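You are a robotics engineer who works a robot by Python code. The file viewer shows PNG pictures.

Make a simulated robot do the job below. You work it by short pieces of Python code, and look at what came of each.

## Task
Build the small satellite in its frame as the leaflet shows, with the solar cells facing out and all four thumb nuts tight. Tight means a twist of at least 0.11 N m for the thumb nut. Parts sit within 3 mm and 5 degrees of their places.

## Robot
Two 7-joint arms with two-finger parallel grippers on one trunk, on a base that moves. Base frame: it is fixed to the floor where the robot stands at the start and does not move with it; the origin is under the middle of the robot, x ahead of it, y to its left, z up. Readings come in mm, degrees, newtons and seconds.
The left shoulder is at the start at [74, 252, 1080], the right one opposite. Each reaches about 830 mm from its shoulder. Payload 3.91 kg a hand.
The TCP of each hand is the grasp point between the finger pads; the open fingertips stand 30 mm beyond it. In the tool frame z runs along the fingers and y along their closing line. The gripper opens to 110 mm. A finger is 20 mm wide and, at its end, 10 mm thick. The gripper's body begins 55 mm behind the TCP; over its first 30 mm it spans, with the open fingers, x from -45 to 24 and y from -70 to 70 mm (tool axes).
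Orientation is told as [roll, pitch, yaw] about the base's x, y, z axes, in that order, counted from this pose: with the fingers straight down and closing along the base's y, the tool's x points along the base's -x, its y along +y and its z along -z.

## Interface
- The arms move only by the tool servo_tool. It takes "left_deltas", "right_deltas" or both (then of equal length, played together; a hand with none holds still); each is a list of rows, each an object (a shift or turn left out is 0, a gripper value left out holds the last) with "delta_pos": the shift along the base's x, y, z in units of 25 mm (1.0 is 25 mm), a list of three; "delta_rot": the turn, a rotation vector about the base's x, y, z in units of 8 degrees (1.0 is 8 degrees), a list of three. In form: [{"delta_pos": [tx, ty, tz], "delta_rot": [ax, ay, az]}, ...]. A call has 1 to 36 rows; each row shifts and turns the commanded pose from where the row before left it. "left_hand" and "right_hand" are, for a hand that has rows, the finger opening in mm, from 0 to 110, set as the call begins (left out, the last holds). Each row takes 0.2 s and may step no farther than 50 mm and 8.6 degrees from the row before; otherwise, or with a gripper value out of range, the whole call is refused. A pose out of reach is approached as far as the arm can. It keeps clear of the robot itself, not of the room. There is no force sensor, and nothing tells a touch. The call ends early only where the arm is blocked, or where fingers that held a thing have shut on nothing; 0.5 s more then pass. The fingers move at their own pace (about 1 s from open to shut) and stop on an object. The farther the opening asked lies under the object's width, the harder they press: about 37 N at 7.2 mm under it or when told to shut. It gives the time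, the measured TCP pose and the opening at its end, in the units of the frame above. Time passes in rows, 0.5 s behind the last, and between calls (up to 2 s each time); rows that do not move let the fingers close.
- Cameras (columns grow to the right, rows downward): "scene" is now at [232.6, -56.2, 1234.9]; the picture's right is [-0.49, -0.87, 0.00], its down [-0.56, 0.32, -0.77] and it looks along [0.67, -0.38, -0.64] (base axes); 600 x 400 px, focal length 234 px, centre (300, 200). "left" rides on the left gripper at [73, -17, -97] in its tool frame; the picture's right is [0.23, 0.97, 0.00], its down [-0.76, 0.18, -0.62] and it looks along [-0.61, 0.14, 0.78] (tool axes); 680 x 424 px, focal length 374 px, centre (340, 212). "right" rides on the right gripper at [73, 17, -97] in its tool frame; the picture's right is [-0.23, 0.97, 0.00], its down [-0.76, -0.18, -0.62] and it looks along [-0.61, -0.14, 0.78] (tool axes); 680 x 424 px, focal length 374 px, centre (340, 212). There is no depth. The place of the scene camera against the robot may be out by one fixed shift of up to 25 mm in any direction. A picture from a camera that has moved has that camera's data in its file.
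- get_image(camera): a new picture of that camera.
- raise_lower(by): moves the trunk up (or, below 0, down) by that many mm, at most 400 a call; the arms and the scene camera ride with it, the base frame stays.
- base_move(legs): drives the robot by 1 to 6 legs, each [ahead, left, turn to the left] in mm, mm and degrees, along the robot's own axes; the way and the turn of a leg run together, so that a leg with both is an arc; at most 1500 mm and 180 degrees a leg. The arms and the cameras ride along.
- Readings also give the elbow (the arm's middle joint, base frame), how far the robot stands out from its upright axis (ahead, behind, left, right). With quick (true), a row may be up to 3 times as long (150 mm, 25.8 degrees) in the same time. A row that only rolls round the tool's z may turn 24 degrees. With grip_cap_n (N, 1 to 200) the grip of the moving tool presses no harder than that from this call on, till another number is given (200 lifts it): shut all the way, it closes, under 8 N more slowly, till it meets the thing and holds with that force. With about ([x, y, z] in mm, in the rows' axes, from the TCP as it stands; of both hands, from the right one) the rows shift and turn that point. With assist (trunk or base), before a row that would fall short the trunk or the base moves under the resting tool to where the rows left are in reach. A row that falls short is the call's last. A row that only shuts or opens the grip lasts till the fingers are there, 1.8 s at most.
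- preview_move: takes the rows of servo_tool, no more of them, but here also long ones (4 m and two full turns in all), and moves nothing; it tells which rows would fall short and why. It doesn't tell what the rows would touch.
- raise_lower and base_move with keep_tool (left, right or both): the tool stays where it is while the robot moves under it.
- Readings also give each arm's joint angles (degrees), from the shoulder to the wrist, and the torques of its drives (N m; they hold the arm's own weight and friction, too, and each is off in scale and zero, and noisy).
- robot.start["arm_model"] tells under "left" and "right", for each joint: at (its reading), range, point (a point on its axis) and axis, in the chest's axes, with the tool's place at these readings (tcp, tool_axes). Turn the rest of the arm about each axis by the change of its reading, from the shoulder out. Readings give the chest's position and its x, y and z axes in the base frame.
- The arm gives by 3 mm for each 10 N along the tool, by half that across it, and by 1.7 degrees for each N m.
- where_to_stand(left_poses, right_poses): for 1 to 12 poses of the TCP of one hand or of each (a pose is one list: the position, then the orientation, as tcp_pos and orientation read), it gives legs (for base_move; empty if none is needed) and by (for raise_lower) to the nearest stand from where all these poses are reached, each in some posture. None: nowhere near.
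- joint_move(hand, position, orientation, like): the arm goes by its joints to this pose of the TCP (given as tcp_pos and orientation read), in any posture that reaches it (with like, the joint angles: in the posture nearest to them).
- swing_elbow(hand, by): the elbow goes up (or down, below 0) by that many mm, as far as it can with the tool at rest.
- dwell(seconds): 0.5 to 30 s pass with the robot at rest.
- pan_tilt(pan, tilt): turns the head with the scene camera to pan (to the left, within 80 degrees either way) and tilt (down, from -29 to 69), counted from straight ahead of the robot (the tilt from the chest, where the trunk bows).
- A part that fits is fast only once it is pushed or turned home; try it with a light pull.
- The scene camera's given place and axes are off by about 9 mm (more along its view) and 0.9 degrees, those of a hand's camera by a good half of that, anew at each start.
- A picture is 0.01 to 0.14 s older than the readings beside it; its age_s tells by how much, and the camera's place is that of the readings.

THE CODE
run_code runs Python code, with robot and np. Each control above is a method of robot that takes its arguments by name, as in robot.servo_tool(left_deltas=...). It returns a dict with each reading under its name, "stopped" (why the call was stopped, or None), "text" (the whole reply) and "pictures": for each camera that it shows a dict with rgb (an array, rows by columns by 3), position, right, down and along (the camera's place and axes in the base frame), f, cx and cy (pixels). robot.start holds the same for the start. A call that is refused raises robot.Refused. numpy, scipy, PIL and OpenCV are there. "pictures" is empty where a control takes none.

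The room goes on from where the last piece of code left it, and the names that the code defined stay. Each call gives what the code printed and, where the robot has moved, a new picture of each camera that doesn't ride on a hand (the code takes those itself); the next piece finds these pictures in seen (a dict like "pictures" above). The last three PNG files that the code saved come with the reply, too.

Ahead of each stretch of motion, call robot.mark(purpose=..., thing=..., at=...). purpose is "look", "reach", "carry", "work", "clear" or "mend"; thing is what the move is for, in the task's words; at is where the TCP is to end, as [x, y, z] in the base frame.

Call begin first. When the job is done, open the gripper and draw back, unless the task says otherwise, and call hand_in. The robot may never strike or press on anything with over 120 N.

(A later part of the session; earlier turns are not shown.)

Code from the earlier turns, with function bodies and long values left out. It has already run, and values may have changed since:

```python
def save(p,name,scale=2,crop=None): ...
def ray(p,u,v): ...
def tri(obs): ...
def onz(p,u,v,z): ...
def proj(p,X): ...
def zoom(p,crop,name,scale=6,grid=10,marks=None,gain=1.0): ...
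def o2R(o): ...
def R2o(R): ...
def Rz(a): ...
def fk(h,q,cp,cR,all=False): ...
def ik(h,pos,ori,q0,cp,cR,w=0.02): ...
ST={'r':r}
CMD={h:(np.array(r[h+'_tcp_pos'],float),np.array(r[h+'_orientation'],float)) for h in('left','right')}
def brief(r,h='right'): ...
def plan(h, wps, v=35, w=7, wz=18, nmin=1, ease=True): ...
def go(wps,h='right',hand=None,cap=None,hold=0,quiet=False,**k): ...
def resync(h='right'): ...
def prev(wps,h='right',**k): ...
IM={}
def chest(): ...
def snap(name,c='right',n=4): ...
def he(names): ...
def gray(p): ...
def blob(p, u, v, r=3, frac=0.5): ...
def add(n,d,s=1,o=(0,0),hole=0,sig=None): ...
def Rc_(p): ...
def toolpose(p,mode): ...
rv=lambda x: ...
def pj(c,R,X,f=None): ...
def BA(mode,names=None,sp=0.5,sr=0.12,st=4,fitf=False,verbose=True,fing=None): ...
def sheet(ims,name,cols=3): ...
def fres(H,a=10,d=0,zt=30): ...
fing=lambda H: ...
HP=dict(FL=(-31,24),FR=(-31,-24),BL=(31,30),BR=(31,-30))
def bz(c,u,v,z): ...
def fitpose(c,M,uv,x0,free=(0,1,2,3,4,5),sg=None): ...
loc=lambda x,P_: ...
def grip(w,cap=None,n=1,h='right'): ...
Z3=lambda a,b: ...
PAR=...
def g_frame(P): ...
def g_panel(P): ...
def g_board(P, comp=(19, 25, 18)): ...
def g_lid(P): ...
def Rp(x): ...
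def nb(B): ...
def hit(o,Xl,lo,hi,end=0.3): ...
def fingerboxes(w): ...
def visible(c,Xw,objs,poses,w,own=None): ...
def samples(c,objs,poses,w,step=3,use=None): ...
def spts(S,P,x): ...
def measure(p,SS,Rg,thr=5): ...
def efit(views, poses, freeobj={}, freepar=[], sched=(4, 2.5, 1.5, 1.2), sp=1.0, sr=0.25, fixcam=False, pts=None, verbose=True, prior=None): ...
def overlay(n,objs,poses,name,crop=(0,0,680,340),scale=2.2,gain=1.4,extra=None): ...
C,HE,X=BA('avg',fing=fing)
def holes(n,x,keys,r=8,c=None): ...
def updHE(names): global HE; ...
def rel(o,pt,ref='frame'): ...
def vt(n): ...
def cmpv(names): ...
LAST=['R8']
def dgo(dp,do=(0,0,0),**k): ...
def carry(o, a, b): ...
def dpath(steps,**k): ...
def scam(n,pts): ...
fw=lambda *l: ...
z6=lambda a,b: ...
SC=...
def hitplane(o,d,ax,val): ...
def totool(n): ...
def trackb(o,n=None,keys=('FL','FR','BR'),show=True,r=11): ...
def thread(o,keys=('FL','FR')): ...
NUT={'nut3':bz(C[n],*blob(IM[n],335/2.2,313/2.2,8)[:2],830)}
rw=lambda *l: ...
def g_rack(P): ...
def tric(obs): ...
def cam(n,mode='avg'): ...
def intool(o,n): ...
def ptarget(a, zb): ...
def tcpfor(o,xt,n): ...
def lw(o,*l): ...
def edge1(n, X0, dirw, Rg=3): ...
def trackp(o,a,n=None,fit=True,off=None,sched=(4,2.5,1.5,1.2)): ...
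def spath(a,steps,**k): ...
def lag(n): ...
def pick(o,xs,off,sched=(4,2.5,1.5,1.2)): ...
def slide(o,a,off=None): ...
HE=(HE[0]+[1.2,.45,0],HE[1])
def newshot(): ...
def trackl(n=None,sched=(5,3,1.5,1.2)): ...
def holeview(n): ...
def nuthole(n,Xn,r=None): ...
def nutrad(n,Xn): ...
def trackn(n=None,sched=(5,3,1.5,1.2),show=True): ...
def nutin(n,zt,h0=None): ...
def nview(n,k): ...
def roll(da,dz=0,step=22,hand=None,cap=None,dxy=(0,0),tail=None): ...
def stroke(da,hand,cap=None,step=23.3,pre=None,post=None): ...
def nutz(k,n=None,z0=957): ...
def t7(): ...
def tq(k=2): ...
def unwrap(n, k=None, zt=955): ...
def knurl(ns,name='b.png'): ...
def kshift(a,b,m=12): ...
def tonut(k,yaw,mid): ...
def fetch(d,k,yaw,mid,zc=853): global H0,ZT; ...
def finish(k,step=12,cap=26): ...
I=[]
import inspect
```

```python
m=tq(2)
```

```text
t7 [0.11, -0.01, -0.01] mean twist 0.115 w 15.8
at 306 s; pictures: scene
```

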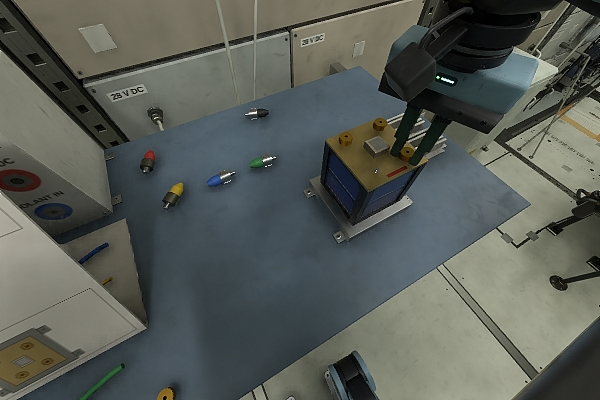

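```python
stroke(-15,None,step=5);m=tq(2)
if m<0.18:
    stroke(-15,None,step=5);m=tq(2)
nutz('FR',z0=955).save('a.png')
```

```text
t 307.1 right [596.5, -431.9, 978.2] [-0.2, -0.1, -88.5] w 16.3 q [146.6, 64.9, -98.8, 135.5, 107.7, -92.6, 150.4] tq [11.45, -3.22, 6.88, -3.39, -0.19, 0.4, 0.1]  
t7 [0.1, 0.07, 0.0] mean twist 0.142 w 16.2
t 309.1 right [596.5, -432.0, 979.8] [-0.2, 0.0, -103.8] w 16.8 q [146.8, 65.0, -98.9, 135.5, 107.9, -92.5, 165.6] tq [11.47, -2.43, 6.7, -2.89, -0.19, 0.04, -0.02]  
t7 [-0.02, -0.18, -0.05] mean twist 0.002 w 16.8
R111 nut top z [954.18] res [ 0.2 -0. ] hole [348.08 173.89] vt [ 598.1  -432.16  979.25   -0.13   -0.15 -103.88]
at 310 s; pictures: scene, a.png
```

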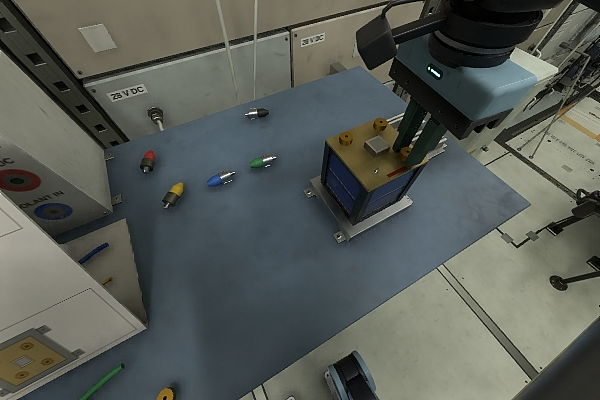

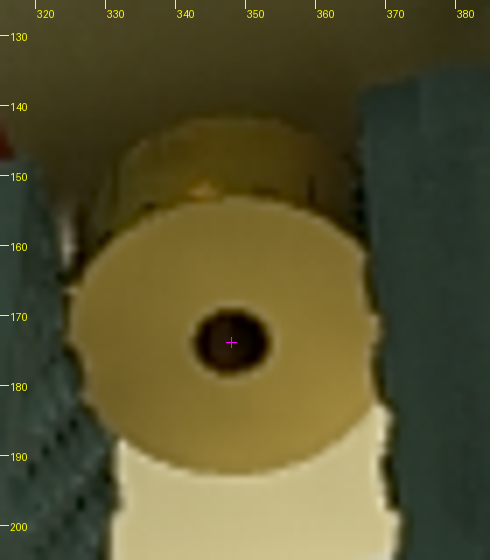

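```python
stroke(116,22,pre=[0,0,6.7],post=[0,0,-9.0])
stroke(-8,0,cap=34,step=4);m=tq(2)
while m<0.18 and CMD['right'][1][2]>-16 and ST['r']['right_width']<16.3:
    stroke(-7,None,step=3.5);m=tq(2)
nutz('FR',z0=955).save('a.png')
```

```text
t 312.3 right [597.7, -432.1, 976.3] [0.0, 0.1, 12.5] w 21.6 q [139.4, 65.4, -91.4, 135.8, 106.2, -95.1, 50.3] tq [10.65, -1.59, 5.89, -1.72, 0.04, 0.01, -0.02]  
t 314.0 right [597.6, -432.1, 976.5] [0.0, 0.0, 4.3] w 15.7 q [139.5, 65.4, -91.4, 135.8, 106.2, -95.1, 58.4] tq [9.43, -1.51, 5.63, -1.84, -0.03, 0.05, 0.09]  
t7 [0.09, 0.02, -0.08] mean twist 0.095 w 15.7
t 315.7 right [597.7, -432.1, 976.4] [-0.1, -0.1, -2.1] w 15.8 q [141.2, 65.3, -93.2, 135.8, 106.4, -94.5, 64.7] tq [10.06, -2.45, 5.35, -1.58, 0.08, 0.03, 0.23]  
t7 [0.23, 0.19, 0.04] mean twist 0.238 w 15.8
R112 nut top z [955.85] res [-0.2  0. ] hole [348.25 177.01] vt [ 598.71 -432.35  977.78   -0.07    0.     -2.53]
at 317 s; pictures: scene, a.png
```

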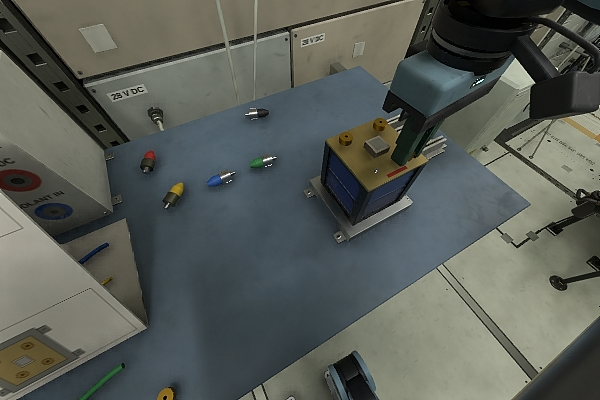

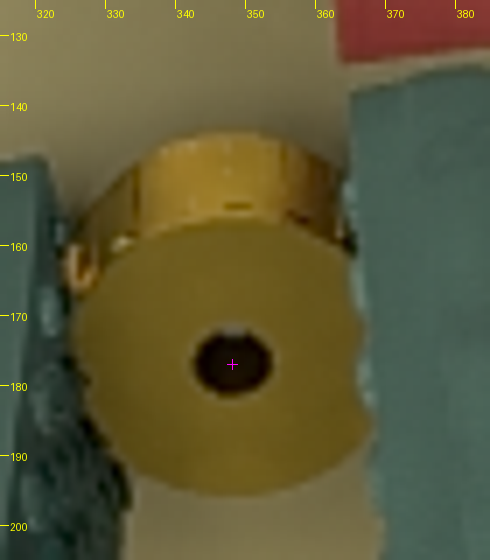

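```python
robot.mark(purpose='look',thing='thumb nut',at=CMD['right'][0].tolist())
r=robot.pan_tilt(pan=-12,tilt=58);ST['r']=r
p=robot.get_image(camera='scene')['pictures']['scene'];IM['Sn1']=p
print({k:(np.round(v,3) if k!='rgb' else v.shape) for k,v in p.items()})
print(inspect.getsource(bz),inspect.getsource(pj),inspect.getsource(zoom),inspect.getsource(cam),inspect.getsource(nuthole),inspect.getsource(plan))
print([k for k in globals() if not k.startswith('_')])
save(p,'a.png',2)
```

```text
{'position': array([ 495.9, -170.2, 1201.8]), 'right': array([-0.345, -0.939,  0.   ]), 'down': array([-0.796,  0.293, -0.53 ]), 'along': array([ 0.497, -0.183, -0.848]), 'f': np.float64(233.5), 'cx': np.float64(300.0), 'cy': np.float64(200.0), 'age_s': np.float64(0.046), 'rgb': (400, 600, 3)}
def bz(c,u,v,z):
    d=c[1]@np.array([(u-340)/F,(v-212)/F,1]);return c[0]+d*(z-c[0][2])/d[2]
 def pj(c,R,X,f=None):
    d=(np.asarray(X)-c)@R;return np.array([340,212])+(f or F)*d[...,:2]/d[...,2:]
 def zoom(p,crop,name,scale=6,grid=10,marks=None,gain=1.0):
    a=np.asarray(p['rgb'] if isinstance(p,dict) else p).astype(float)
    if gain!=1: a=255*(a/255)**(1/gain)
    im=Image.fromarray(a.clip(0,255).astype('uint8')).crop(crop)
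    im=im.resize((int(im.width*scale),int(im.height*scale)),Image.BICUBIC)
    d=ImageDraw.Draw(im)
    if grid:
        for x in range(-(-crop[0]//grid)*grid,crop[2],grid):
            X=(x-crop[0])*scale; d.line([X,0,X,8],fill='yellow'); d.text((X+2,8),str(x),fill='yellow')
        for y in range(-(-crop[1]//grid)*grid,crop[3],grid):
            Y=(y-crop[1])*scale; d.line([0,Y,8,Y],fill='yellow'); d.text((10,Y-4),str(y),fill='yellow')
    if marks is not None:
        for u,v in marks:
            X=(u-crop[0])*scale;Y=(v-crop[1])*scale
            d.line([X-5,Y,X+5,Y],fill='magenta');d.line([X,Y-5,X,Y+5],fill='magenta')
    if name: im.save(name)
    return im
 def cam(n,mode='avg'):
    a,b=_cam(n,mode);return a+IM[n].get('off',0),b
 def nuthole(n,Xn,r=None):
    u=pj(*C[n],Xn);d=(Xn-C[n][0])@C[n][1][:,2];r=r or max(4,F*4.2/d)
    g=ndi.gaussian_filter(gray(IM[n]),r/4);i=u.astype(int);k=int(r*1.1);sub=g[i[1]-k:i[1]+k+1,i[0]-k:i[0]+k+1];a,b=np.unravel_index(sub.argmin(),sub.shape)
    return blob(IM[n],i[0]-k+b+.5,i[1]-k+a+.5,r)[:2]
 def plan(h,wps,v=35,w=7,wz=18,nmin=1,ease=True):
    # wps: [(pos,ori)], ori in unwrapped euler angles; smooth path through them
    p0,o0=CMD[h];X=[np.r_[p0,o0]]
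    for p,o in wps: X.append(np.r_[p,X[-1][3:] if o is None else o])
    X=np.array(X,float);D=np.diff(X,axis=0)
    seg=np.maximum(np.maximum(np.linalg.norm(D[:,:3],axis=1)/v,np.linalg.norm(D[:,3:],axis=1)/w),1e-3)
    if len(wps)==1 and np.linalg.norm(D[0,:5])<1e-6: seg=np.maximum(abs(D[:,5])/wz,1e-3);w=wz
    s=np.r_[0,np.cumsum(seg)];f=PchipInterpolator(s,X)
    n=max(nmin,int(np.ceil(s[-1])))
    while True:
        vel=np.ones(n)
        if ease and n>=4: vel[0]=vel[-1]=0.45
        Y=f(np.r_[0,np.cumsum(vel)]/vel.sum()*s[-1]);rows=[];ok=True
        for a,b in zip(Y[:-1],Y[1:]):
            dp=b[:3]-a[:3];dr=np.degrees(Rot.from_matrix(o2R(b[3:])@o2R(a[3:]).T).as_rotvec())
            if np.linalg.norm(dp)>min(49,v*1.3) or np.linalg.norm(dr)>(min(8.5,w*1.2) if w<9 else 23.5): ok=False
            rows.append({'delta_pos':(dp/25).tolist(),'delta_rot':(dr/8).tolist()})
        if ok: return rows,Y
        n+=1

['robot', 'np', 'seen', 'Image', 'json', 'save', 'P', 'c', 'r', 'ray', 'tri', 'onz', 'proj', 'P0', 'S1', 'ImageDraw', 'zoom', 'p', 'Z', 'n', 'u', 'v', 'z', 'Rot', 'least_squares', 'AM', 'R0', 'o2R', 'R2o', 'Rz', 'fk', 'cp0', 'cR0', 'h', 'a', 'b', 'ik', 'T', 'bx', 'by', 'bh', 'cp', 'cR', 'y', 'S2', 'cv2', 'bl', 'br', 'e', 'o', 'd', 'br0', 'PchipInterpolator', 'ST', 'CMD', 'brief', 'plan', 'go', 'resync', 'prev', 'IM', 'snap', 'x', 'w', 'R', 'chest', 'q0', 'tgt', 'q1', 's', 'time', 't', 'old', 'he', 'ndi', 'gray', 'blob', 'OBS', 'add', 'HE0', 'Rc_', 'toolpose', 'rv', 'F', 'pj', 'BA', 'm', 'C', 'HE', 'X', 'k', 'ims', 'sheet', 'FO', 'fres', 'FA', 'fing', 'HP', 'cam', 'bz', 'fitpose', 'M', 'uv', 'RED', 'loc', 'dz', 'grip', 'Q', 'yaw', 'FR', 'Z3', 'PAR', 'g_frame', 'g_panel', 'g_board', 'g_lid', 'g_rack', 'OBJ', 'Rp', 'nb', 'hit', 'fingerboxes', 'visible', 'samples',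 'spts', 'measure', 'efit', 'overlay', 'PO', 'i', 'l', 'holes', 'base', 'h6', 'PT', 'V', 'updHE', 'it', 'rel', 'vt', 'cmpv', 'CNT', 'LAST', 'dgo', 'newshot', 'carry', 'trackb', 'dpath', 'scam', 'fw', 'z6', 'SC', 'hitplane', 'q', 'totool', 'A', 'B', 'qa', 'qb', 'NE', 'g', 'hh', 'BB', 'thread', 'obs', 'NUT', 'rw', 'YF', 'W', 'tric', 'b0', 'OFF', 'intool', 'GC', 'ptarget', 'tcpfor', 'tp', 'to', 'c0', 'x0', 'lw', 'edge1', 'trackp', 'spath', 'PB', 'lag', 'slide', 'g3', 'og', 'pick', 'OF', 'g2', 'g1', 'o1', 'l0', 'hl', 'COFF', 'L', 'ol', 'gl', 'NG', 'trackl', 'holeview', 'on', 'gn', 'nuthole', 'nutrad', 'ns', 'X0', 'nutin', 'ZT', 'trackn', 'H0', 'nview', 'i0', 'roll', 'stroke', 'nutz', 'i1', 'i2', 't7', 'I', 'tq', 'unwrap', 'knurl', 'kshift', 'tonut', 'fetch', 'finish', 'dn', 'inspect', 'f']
at 318 s; pictures: scene, a.png
```

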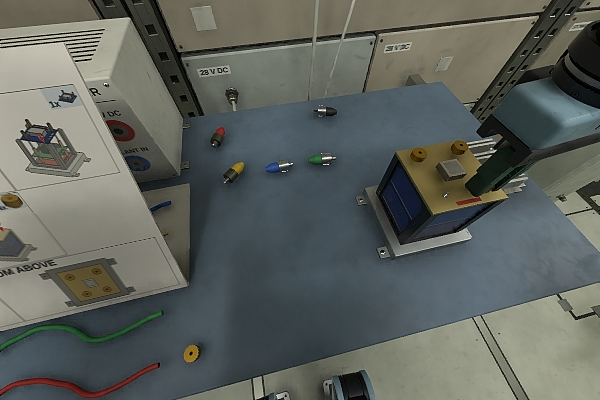

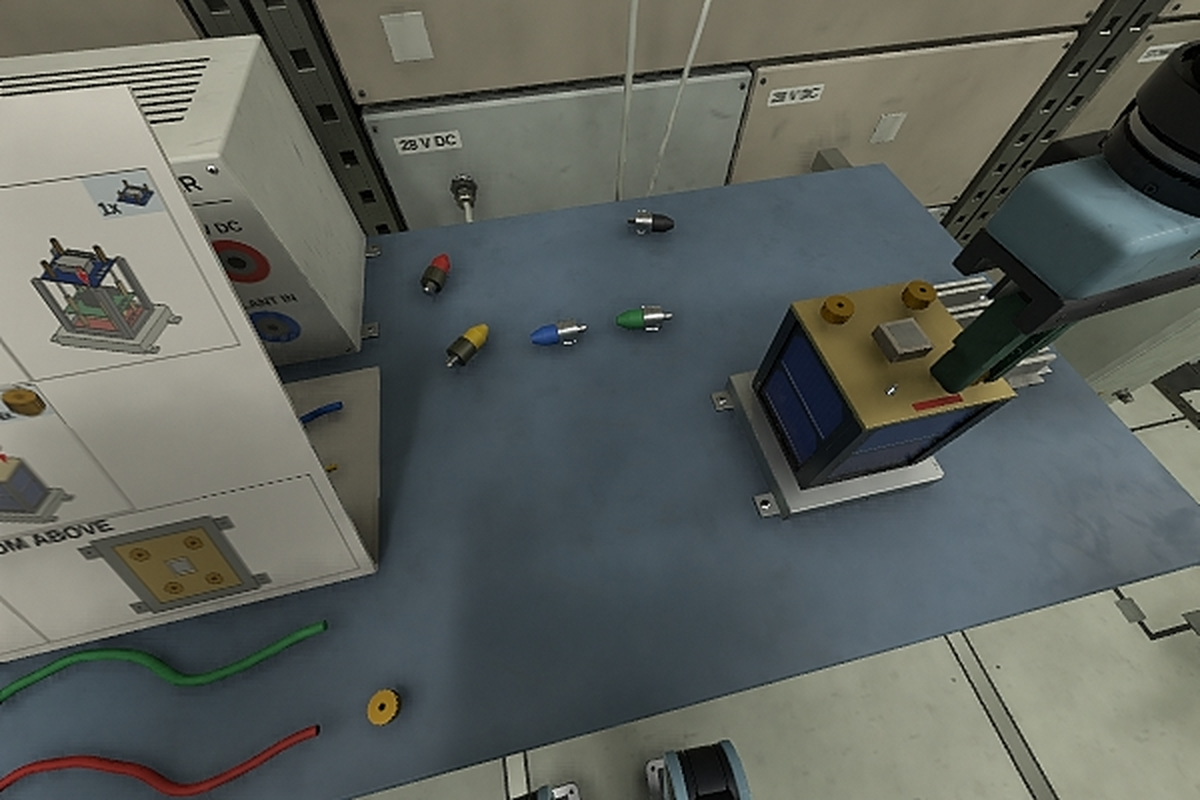

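```python
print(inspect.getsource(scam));print(SC)
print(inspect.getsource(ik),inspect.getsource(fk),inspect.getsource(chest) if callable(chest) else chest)
p=IM['Sn1']
sheet([zoom(p,(140,270,220,380),None,7,gain=1.3),zoom(p,(345,130,520,270),None,6,gain=1.3)],'a.png',2)
```

```text
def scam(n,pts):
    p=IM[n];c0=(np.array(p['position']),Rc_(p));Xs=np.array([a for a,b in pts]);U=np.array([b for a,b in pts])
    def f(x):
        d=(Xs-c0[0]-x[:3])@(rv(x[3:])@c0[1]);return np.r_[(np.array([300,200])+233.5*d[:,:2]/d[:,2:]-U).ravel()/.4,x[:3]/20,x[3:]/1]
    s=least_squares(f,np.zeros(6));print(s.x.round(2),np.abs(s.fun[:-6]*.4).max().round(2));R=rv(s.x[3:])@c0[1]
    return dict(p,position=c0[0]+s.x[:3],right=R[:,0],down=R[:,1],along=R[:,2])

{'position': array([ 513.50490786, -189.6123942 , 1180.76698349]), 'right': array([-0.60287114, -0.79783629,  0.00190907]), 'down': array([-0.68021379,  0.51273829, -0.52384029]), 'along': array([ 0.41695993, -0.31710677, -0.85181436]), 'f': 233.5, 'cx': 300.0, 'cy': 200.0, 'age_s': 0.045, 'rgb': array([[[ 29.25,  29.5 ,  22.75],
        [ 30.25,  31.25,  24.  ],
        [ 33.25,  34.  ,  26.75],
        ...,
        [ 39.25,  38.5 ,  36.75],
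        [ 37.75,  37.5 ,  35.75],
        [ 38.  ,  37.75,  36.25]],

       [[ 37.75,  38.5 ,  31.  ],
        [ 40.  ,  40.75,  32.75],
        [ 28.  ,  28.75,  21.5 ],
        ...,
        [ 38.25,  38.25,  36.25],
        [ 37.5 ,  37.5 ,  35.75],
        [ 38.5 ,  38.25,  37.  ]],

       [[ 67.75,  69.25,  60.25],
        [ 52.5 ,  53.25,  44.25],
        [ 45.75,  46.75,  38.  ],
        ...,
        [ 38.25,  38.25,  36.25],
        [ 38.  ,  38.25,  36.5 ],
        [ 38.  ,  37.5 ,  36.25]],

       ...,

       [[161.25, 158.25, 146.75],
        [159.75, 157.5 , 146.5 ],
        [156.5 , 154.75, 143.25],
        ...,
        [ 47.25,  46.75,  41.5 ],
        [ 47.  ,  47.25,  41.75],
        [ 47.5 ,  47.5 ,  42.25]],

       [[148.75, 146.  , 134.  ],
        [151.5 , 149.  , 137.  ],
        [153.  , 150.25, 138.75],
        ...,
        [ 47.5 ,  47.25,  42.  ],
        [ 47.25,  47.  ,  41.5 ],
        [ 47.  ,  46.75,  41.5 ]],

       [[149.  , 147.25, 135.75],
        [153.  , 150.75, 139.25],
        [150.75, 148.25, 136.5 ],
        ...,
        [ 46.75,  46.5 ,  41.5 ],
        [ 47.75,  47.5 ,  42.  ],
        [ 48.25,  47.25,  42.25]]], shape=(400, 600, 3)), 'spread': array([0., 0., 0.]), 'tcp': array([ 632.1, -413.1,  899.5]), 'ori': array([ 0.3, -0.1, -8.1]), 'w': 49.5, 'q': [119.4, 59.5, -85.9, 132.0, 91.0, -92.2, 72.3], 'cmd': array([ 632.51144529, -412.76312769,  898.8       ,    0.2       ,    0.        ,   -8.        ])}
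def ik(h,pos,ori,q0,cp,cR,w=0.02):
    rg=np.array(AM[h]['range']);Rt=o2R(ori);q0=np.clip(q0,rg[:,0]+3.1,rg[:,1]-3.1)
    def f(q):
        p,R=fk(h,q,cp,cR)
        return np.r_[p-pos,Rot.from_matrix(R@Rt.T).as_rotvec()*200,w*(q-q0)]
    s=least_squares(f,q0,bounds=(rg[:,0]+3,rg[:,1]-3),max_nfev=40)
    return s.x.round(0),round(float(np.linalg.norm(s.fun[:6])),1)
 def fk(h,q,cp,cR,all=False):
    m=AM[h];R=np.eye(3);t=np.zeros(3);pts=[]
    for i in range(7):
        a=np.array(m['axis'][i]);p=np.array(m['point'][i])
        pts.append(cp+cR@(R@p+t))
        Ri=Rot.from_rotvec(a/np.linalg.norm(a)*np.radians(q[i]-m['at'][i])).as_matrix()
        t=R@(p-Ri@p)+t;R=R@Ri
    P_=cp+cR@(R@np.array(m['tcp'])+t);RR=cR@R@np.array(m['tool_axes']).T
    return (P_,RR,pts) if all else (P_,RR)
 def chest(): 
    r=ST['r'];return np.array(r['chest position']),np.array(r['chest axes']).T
at 318 s; pictures: none, as the robot has not moved
```

```python
p=IM['Sn1']
zoom(p,(140,270,220,380),'b.png',8,gain=1.3)
pts=[fw(*HP['BL'],955),fw(*HP['BR'],955),fw(*HP['FL'],950)]
def spj(p,X):
    d=(np.array(X)-p['position'])@Rc_(p);return np.array([300,200])+233.5*d[...,:2]/d[...,2:]
print(spj(p,pts))
zoom(p,(345,130,520,270),'c.png',7,gain=1.3,marks=spj(p,pts))
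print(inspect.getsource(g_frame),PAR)
```

```text
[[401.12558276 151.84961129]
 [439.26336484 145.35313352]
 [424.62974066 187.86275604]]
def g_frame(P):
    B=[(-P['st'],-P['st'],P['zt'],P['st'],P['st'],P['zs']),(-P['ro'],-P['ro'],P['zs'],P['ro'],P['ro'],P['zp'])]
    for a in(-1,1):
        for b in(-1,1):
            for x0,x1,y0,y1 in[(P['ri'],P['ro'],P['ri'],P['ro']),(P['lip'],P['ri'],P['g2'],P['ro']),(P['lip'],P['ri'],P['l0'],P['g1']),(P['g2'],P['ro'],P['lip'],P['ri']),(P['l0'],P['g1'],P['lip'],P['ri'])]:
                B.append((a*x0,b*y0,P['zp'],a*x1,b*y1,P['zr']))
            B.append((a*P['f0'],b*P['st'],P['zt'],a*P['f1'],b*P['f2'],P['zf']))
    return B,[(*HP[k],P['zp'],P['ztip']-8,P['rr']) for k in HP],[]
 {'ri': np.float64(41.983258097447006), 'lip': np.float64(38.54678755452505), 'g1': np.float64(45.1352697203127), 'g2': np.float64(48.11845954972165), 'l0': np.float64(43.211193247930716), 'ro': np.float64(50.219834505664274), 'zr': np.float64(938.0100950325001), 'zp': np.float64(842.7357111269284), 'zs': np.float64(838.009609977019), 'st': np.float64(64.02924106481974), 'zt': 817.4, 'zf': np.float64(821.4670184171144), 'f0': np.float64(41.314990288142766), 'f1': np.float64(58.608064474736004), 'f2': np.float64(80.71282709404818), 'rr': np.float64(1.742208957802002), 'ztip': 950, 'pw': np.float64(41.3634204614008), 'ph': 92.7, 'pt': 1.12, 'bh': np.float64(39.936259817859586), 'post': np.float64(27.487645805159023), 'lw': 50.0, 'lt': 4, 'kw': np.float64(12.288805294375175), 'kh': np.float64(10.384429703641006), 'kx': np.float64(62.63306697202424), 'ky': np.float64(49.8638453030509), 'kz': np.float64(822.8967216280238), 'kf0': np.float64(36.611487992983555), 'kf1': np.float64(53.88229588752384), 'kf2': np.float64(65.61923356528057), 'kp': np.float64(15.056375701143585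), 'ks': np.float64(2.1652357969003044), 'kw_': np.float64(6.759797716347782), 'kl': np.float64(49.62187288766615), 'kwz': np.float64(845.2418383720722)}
at 318 s; pictures: b.png, c.png
```

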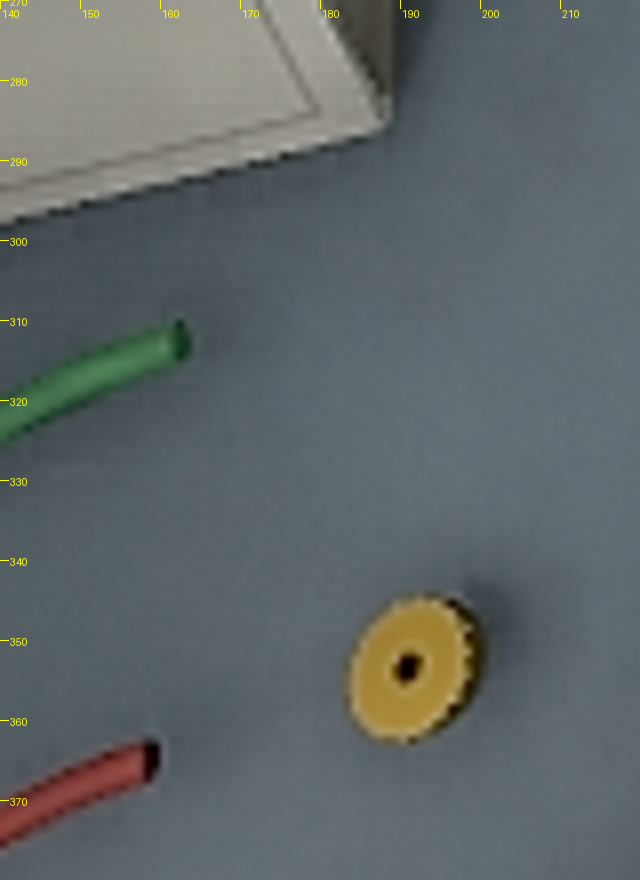

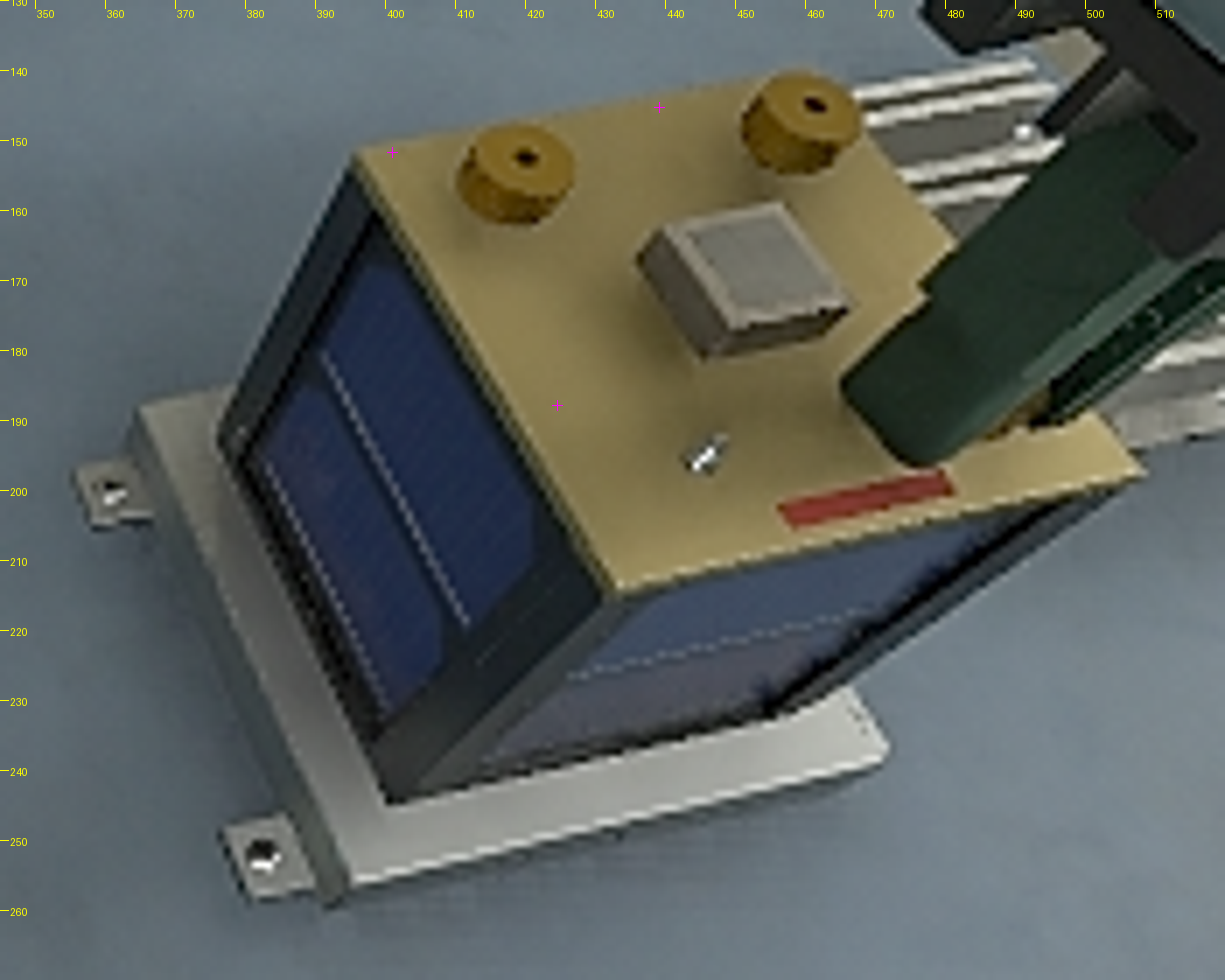

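```python
pts=[(fw(*HP['BL'],955),(420.2,152.5)),(fw(*HP['BR'],955),(461.4,144.9)),(fw(50,50,942),(395.6,151.2)),(fw(-50,50,942),(433.3,213.9)),(fw(-50,-50,942),(508.9,197.2)),
(fw(64,64,838),(364.6,188.4)),(fw(-64,64,838),(395.0,256.6)),(fw(-64,-64,838),(472.3,237.2)),(fw(-50.2,50.2,842.7),(400,245))]
S=scam('Sn1',pts)
def sz(S,u,v,z):
    d=Rc_(S)@np.array([(u-300)/233.5,(v-200)/233.5,1]);return S['position']+d*(z-S['position'][2])/d[2]
for nm,u,v,z in[('nut',190.9,353.5,830.6),('red',159.5,365,820),('green',163.5,312.5,820),('leaf',188,286.5,817.4),('leafback',190,184,817.4)]: print(nm,sz(S,u,v,z).round(1))
print('leaf top',[sz(S,64,43,z).round() for z in(1050,1075,1100)])
cp,cR=chest();q0=np.array(ST['r']['right_joint angles'])
for yaw in(0,30,60,90,120,150,180,210,240,270):
    q=q0.copy();q[6]=q0[6]-yaw+40
    print(yaw,ik('right',np.array([561,-33,852]),[0,0,yaw],q,cp,cR))
```

```text
[ 30.48   1.61 -20.76   0.37   0.65  -0.69] 1.25
nut [563.6 -35.4 830.6]
red [566.5   7.5 820. ]
green [627.4  -1.7 820. ]
leaf [651.7 -37.1 817.4]
leafback [840.9 -63.7 817.4]
leaf top [array([ 886.,  -24., 1050.]), array([ 817.,  -52., 1075.]), array([ 749.,  -79., 1100.])]
0 (array([124., -13., -98., 108.,  90., -81., 112.]), 0.0)
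30 (array([124., -12., -98., 108.,  90., -81.,  82.]), 0.0)
60 (array([124., -12., -98., 108.,  90., -81.,  52.]), 0.0)
90 (array([124., -13., -98., 108.,  90., -81.,  22.]), 0.0)
120 (array([124., -13., -98., 108.,  90., -81.,  -8.]), 0.0)
150 (array([124., -13., -98., 108.,  90., -81., -38.]), 0.0)
180 (array([124., -13., -98., 108.,  90., -81., -68.]), 0.0)
210 (array([124., -13., -98., 108.,  90., -81., -98.]), 0.0)
240 (array([ 124.,  -13.,  -98.,  108.,   90.,  -81., -128.]), 0.0)
270 (array([ 124.,  -13.,  -98.,  108.,   90.,  -81., -158.]), 0.0)
at 318 s; pictures: none, as the robot has not moved
```

```python
NUT['nut1']=np.array([563.0,-34.5,830.8])
cp,cR=chest();q0=np.array(ST['r']['right_joint angles'])
print(np.round(fk('right',q0,cp,cR,True)[2]))
p,o=CMD['right'];yaw=110;on=[0,0,yaw];gn=np.r_[NUT['nut1'][:2]-[1.5,-.5],852.2];f=lambda t:[0,0,o[2]+t*(yaw-o[2])]
for mid in([640,-270,985],[670,-270,985]):
    W=[(p+[0,0,22],f(0)),(mid,f(.5)),(gn+(p-gn)*[.06,.06,0]+[0,0,85],f(.88)),(gn+[0,0,28],on),(gn,on)]
    prev(W,v=25)
q=q0
for a,b in W:
    q,e=ik('right',np.array(a),b,q,cp,cR);print(np.round(a),q,e,np.round(fk('right',q,cp,cR,True)[2])[[3,5]].tolist())
print(robot.where_to_stand(right_poses=[list(gn)+on,[604,-385,976,0,0,0]])['text'])
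```

```text
[[ 327. -310. 1080.]
 [ 317. -380. 1080.]
 [ 343. -475. 1094.]
 [ 431. -689. 1135.]
 [ 501. -616. 1151.]
 [ 597. -431. 1167.]
 [ 597. -431. 1112.]]
26 rows: every row is in reach
26 rows: every row is in reach
[ 598. -432.  996.] [143.  65. -92. 134. 110. -96.  65.] 0.0 [[430.0, -688.0, 1141.0], [600.0, -434.0, 1185.0]]
[ 670 -270  985] [136.  31. -89. 118. 105. -92.  26.] 0.0 [[584.0, -566.0, 1157.0], [670.0, -270.0, 1174.0]]
[564. -58. 937.] [132.  -7. -88. 112. 100. -86.  14.] 0.0 [[645.0, -356.0, 1142.0], [564.0, -58.0, 1129.0]]
[562. -34. 880.] [127. -12. -95. 108.  94. -82.   2.] 0.0 [[646.0, -328.0, 1110.0], [563.0, -33.0, 1070.0]]
[562. -34. 852.] [125. -12. -99. 108.  91. -80.   2.] 0.0 [[647.0, -328.0, 1096.0], [565.0, -36.0, 1041.0]]
legs: []
by: 0.0
at 318 s; pictures: scene
```

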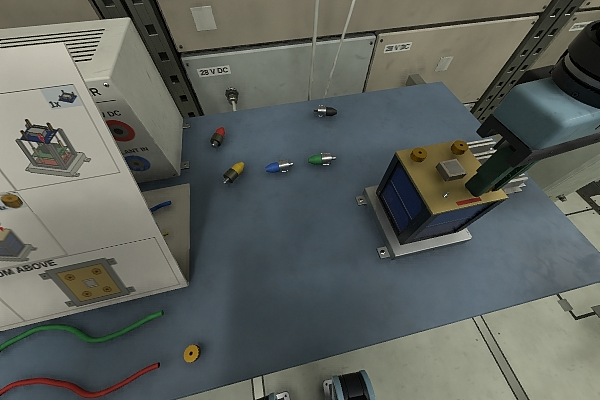

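```python
p,o=CMD['right'];k='nut1'
W=[(p+[0,0,24],f(0)),([622,-335,992],f(.25)),([632,-210,910],f(.6)),([582,-75,886],f(.92)),(gn+[0,0,28],on)]
assert 'every row' in prev(W+[(gn,on)],v=25)['text']
robot.mark(purpose='clear',thing='thumb nut',at=(p+[0,0,24]).tolist())
grip(21);go([(p+[0,0,14],o)],v=7)
robot.mark(purpose='reach',thing='thumb nut',at=gn.tolist())
go(W,v=25,hand=34)
n=newshot();C[n]=cam(n);LAST[0]=n
x=bz(C[n],*nuthole(n,NUT[k],7),830.8);d=x[:2]-vt(n)[:2];print('nut',x.round(2),'off',d.round(2),'rad',nutrad(n,x));cmpv([n])
zoom(IM[n],(0,0,680,340),'a.png',2.2,grid=0,marks=[pj(*C[n],x)]);print(ST['r']['right_elbow'])
```

```text
23 rows: every row is in reach
t 318.4 right [597.9, -431.1, 976.3] [-0.1, -0.1, -3.0] w 21.5 q [141.1, 65.3, -93.3, 135.9, 106.3, -94.4, 65.7] tq [10.82, -2.29, 6.49, -2.24, 0.07, -0.1, -0.02]  
t 319.2 right [596.1, -432.0, 989.7] [-0.1, -0.2, -3.1] w 21.5 q [142.4, 65.0, -91.9, 135.0, 108.5, -95.9, 65.7] tq [10.4, -2.81, 5.83, -2.01, 0.08, -0.08, -0.11]  
t 323.8 right [562.0, -33.9, 882.4] [0.0, -0.1, 110.1] w 33.6 q [126.2, -11.9, -93.8, 108.5, 93.0, -83.8, 1.7] tq [12.31, 1.73, 8.07, -0.61, -0.07, 0.07, -0.04]  
nut [562.36 -34.15 830.8 ] off [-0.35  0.22] rad 9.039999999999978
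R113 [562.7  -34.36 882.83  -0.08  -0.1  110.13] ('tcp', array([-0.7 ,  0.46, -0.43,  0.08, -0.  , -0.03])) ('cam', array([-1.9 , -0.16, -0.17, -0.08,  0.  ,  0.03])) ('cmd', array([-1.2 ,  0.36, -2.63,  0.08,  0.1 , -0.13]))
[648.0, -329.7, 1101.7]
at 324 s; pictures: scene, a.png
```

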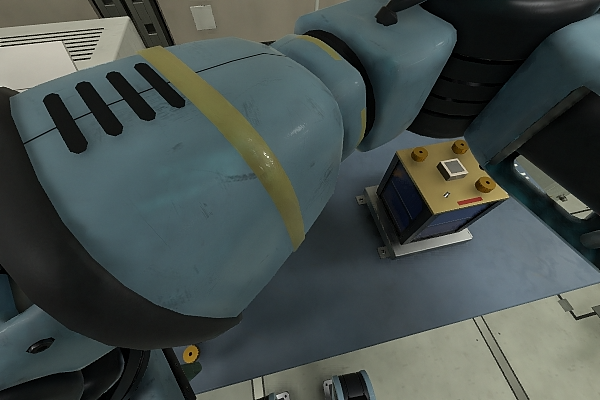

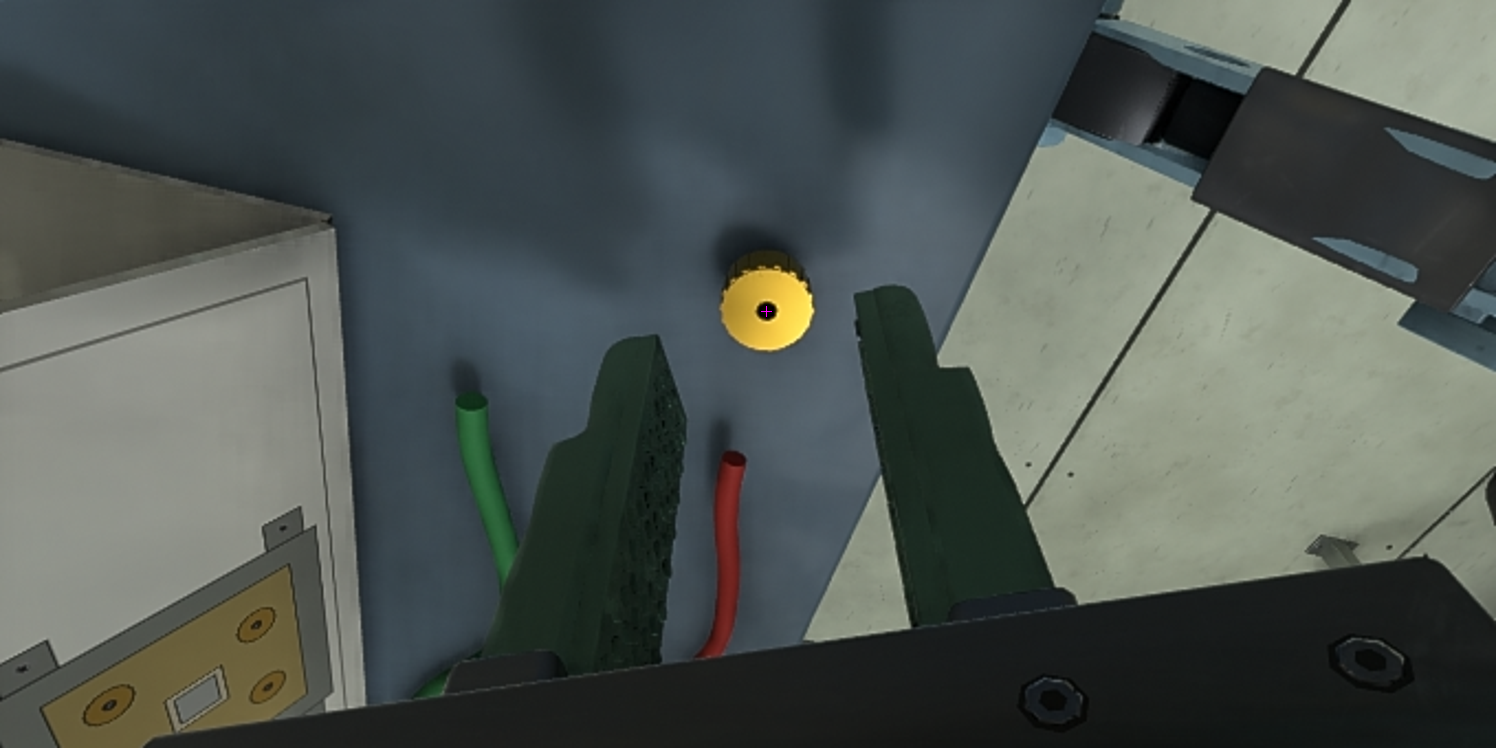

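```python
p,o=CMD['right'];k='FL';yaw=233
go([([p[0]+d[0]*.75,p[1]+d[1]*.75,852.0],o)],v=9)
r=grip(0,cap=18,n=2);assert 14.5<r['right_width']<20
n=newshot();C[n]=cam(n);v=vt(n);ZT=v[2]-830.8;H0=pj(HE[0],HE[1],np.array([0,.3,ZT]));t,H0=nutin(n,ZT);print(t,H0,ZT)
tp=fw(*HP[k],950+4+13+ZT)-[1.0,-.5,2.1]-o2R([0,0,yaw])@np.r_[t[:2],0];p,o=CMD['right'];o1=[0,0,yaw];f=lambda t:[0,0,o[2]+t*(yaw-o[2])]
W=[(p+[2,-3,28],f(0)),([590,-85,890],f(.08)),([632,-210,935],f(.45)),([618,-330,1004],f(.85)),(tp+[1,10,16],f(.97)),(tp,o1)]
assert 'every row' in prev(W,v=25)['text']
robot.mark(purpose='carry',thing='thumb nut',at=(tp-[0,0,10]).tolist())
go(W,v=25)
n=trackn();nview(n,k).save('b.png')
```

```text
t 324.9 right [561.5, -33.6, 854.6] [0.0, -0.2, 110.0] w 33.6 q [123.6, -12.2, -97.2, 108.3, 89.7, -81.8, 2.1] tq [12.68, 0.64, 7.72, -0.05, -0.03, 0.04, -0.12]  
t 326.3 right [561.5, -33.6, 854.5] [0.0, -0.2, 110.0] w 16.2 q [123.6, -12.2, -97.2, 108.3, 89.7, -81.8, 2.1] tq [12.54, 0.98, 7.7, -0.07, 0.0, -0.03, -0.08]  
[-0.35  0.08 23.76] [348.48 176.46] 23.760346035829116
20 rows: every row is in reach
t 330.8 right [602.6, -382.7, 990.4] [0.2, 0.2, -126.9] w 16.2 q [126.3, 54.6, -73.6, 134.9, 106.7, -102.1, -158.8] tq [12.39, -0.57, 5.97, -2.03, -0.04, -0.05, -0.06]  
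R115 cam-prior [-0.86 -0.2  -0.  ] [-0.12 -0.18  0.04] {'frame': (160, 0.31), 'rack': (670, 0.17), 'p1': (22, 0.33), 'lid': (347, 0.29)}
nut in tool [-0.22  0.13 23.76] [348.52 176.15] nut bottom in frame [-32.02  24.65 953.81] vt-cmd [-0.3   0.25  1.9 ] ori [   0.37    0.18 -126.92]
at 331 s; pictures: scene, a.png, b.png
```

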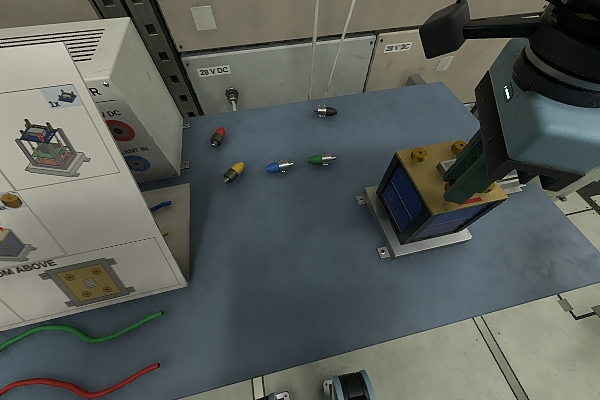

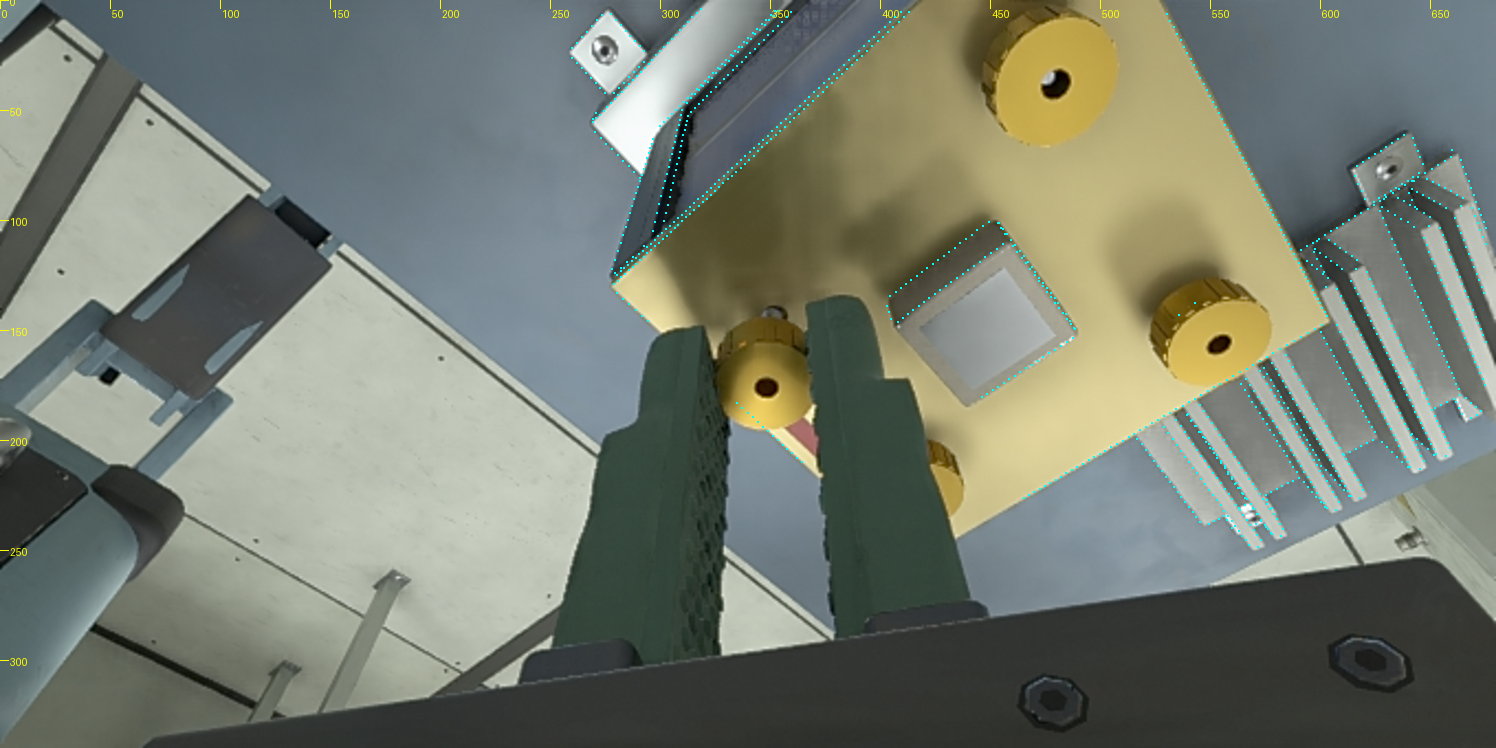

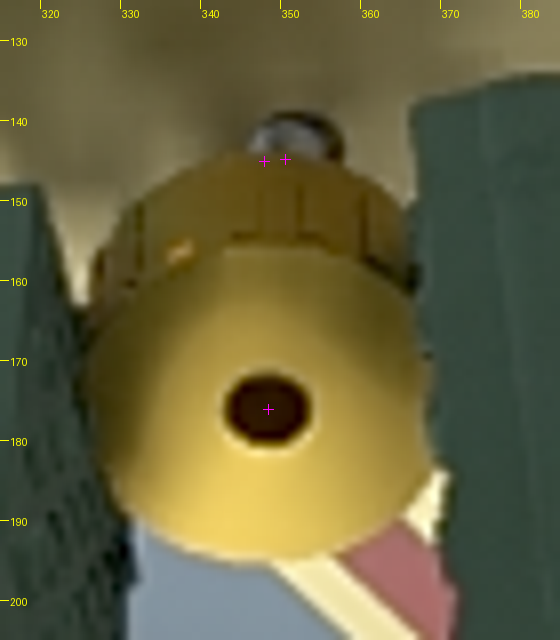

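```python
dpath([(0.85,-0.55,-3),(0,0,-8)],v=1.8,ease=False);n=trackn();nview(n,'FL').save('b.png')
```

```text
t 332.4 right [603.2, -383.8, 981.3] [0.2, 0.2, -127.0] w 16.2 q [125.0, 54.9, -74.2, 135.3, 105.0, -101.5, -159.0] tq [9.55, -0.4, 4.8, -1.74, -0.13, 0.14, -0.05]  
R116 cam-prior [-0.88  0.21  0.05] [-0.03 -0.16 -0.04] {'frame': (172, 0.24), 'rack': (644, 0.18), 'p1': (26, 0.53), 'lid': (357, 0.35)}
nut in tool [ 0.13  0.21 23.76] [348.53 175.37] nut bottom in frame [-30.69  24.15 944.58] vt-cmd [-0.08 -0.02  3.68] ori [   0.32    0.22 -127.04]
at 332 s; pictures: scene, a.png, b.png
```

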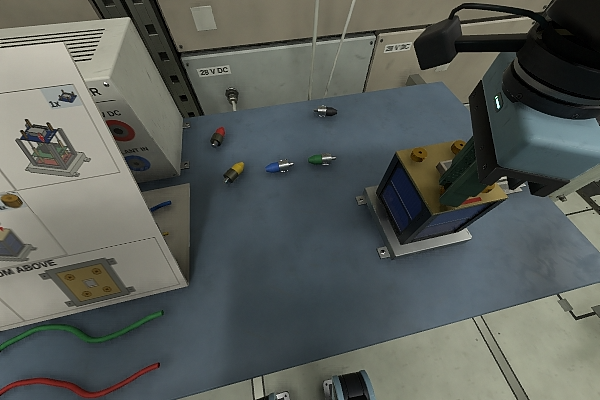

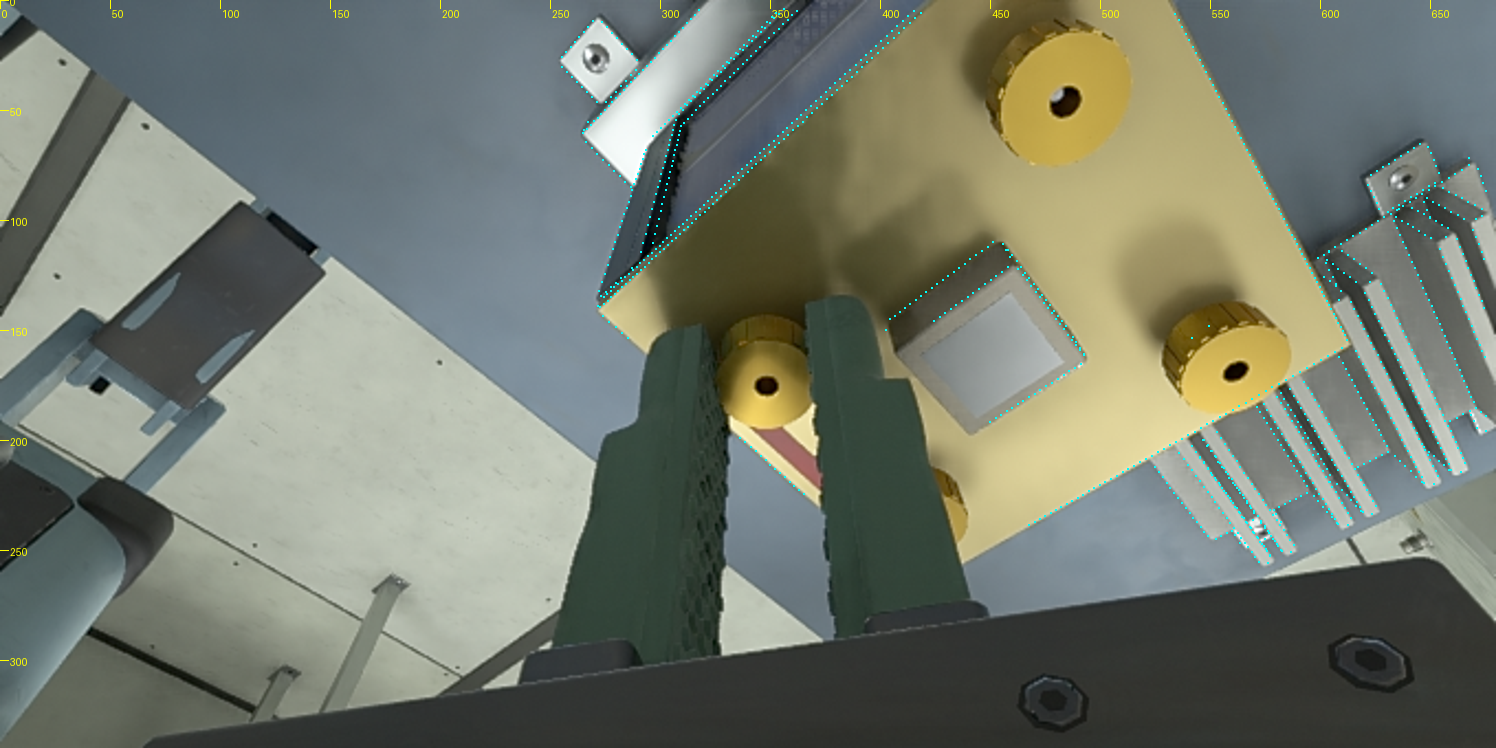

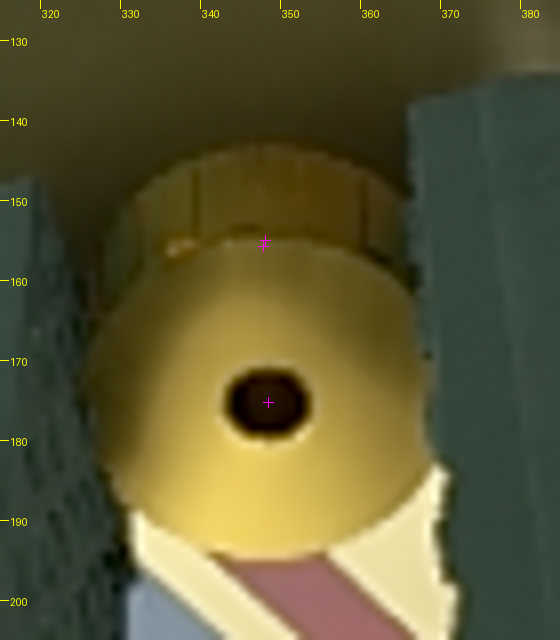

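```python
robot.mark(purpose='work',thing='thumb nut',at=(CMD['right'][0]-[0,0,3]).tolist())
stroke(-326,None,pre=[0,0,-.7])
nutz('FL').save('a.png');print(CMD['right'])
```

```text
t 335.9 right [603.3, -383.9, 981.3] [0.0, 0.0, -93.0] w 16.2 q [146.9, 55.6, -98.8, 135.2, 109.1, -88.8, 163.1] tq [10.1, -2.51, 4.49, -1.66, 0.01, -0.03, -0.06]  
R117 nut top z [956.99] res [-0.1  0. ] hole [348.42 175.89] vt [ 604.56 -384.68  980.54    0.01   -0.13  -92.98]
(array([ 604.57501475, -384.52068307,  976.96034604]), array([  0.,   0., -93.]))
at 336 s; pictures: scene, a.png
```

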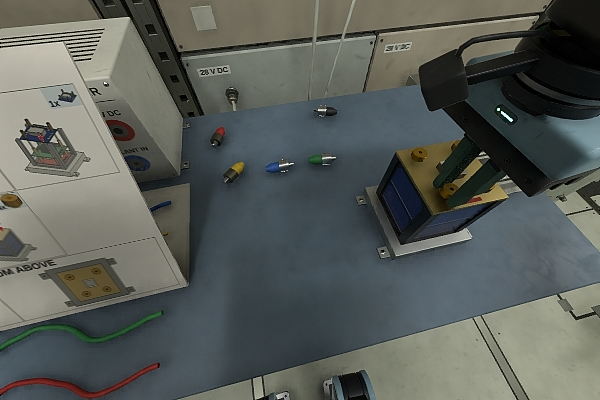

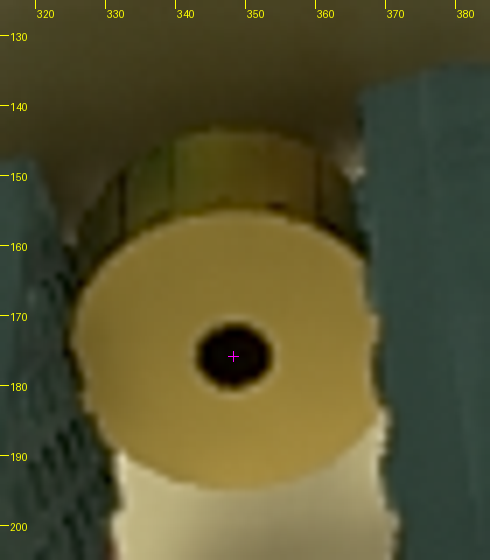

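```python
ims=[]
for u,dn in[(7,6.0),(6.0,6.6),(6.6,7.2)]:
    stroke(280,22,pre=[0,0,u],post=[0,0,-dn])
    stroke(-280,0)
    ims.append(nutz('FL',z0=956))
    if t7()>0.03: break
sheet(ims,'a.png',3)
```

```text
t 339.5 right [603.8, -383.5, 978.7] [0.0, 0.1, -172.9] w 21.6 q [126.5, 55.1, -76.6, 135.3, 104.9, -100.2, -113.5] tq [11.32, 0.12, 5.7, -1.28, -0.11, -0.08, -0.08]  
t 343.6 right [603.6, -383.7, 978.2] [-0.1, -0.1, -93.1] w 15.7 q [145.4, 55.7, -97.5, 135.2, 108.6, -89.4, 163.4] tq [13.37, -1.63, 7.86, -3.14, 0.0, -0.28, -0.04]  
R118 nut top z [956.45] res [-0.1  0. ] hole [348.46 177.18] vt [ 604.62 -384.63  979.2    -0.1    -0.08  -93.04]
t 348.2 right [603.6, -383.5, 978.2] [0.0, -0.2, -172.9] w 23.8 q [125.7, 54.9, -75.6, 135.2, 105.1, -100.8, -113.3] tq [11.95, 0.25, 6.22, -1.54, -0.07, 0.07, -0.11]  
t 352.3 right [602.9, -384.7, 977.3] [-0.2, 0.1, -93.0] w 16.0 q [142.9, 55.9, -95.0, 135.2, 108.0, -90.5, 163.6] tq [11.46, -2.0, 6.58, -2.81, 0.0, -0.16, -0.18]  
R119 nut top z [955.83] res [-0.1  0. ] hole [348.43 176.89] vt [ 604.6  -384.83  978.55   -0.13    0.03  -92.97]
t 356.3 right [604.2, -383.9, 978.4] [0.0, -0.2, -172.9] w 21.7 q [123.9, 54.6, -74.1, 135.1, 104.6, -101.7, -113.1] tq [12.13, 0.75, 6.47, -1.42, 0.03, -0.04, -0.01]  
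t 360.1 right [603.0, -384.8, 978.2] [-0.1, -0.1, -93.3] w 15.7 q [141.7, 55.9, -93.3, 135.3, 107.7, -91.6, 164.3] tq [11.78, -2.69, 6.3, -2.0, 0.1, 0.58, 0.0]  
R120 nut top z [955.29] res [ 0. -0.] hole [347.91 173.68] vt [ 604.47 -385.42  979.22    0.07   -0.18  -93.1 ]
at 360 s; pictures: scene, a.png
```

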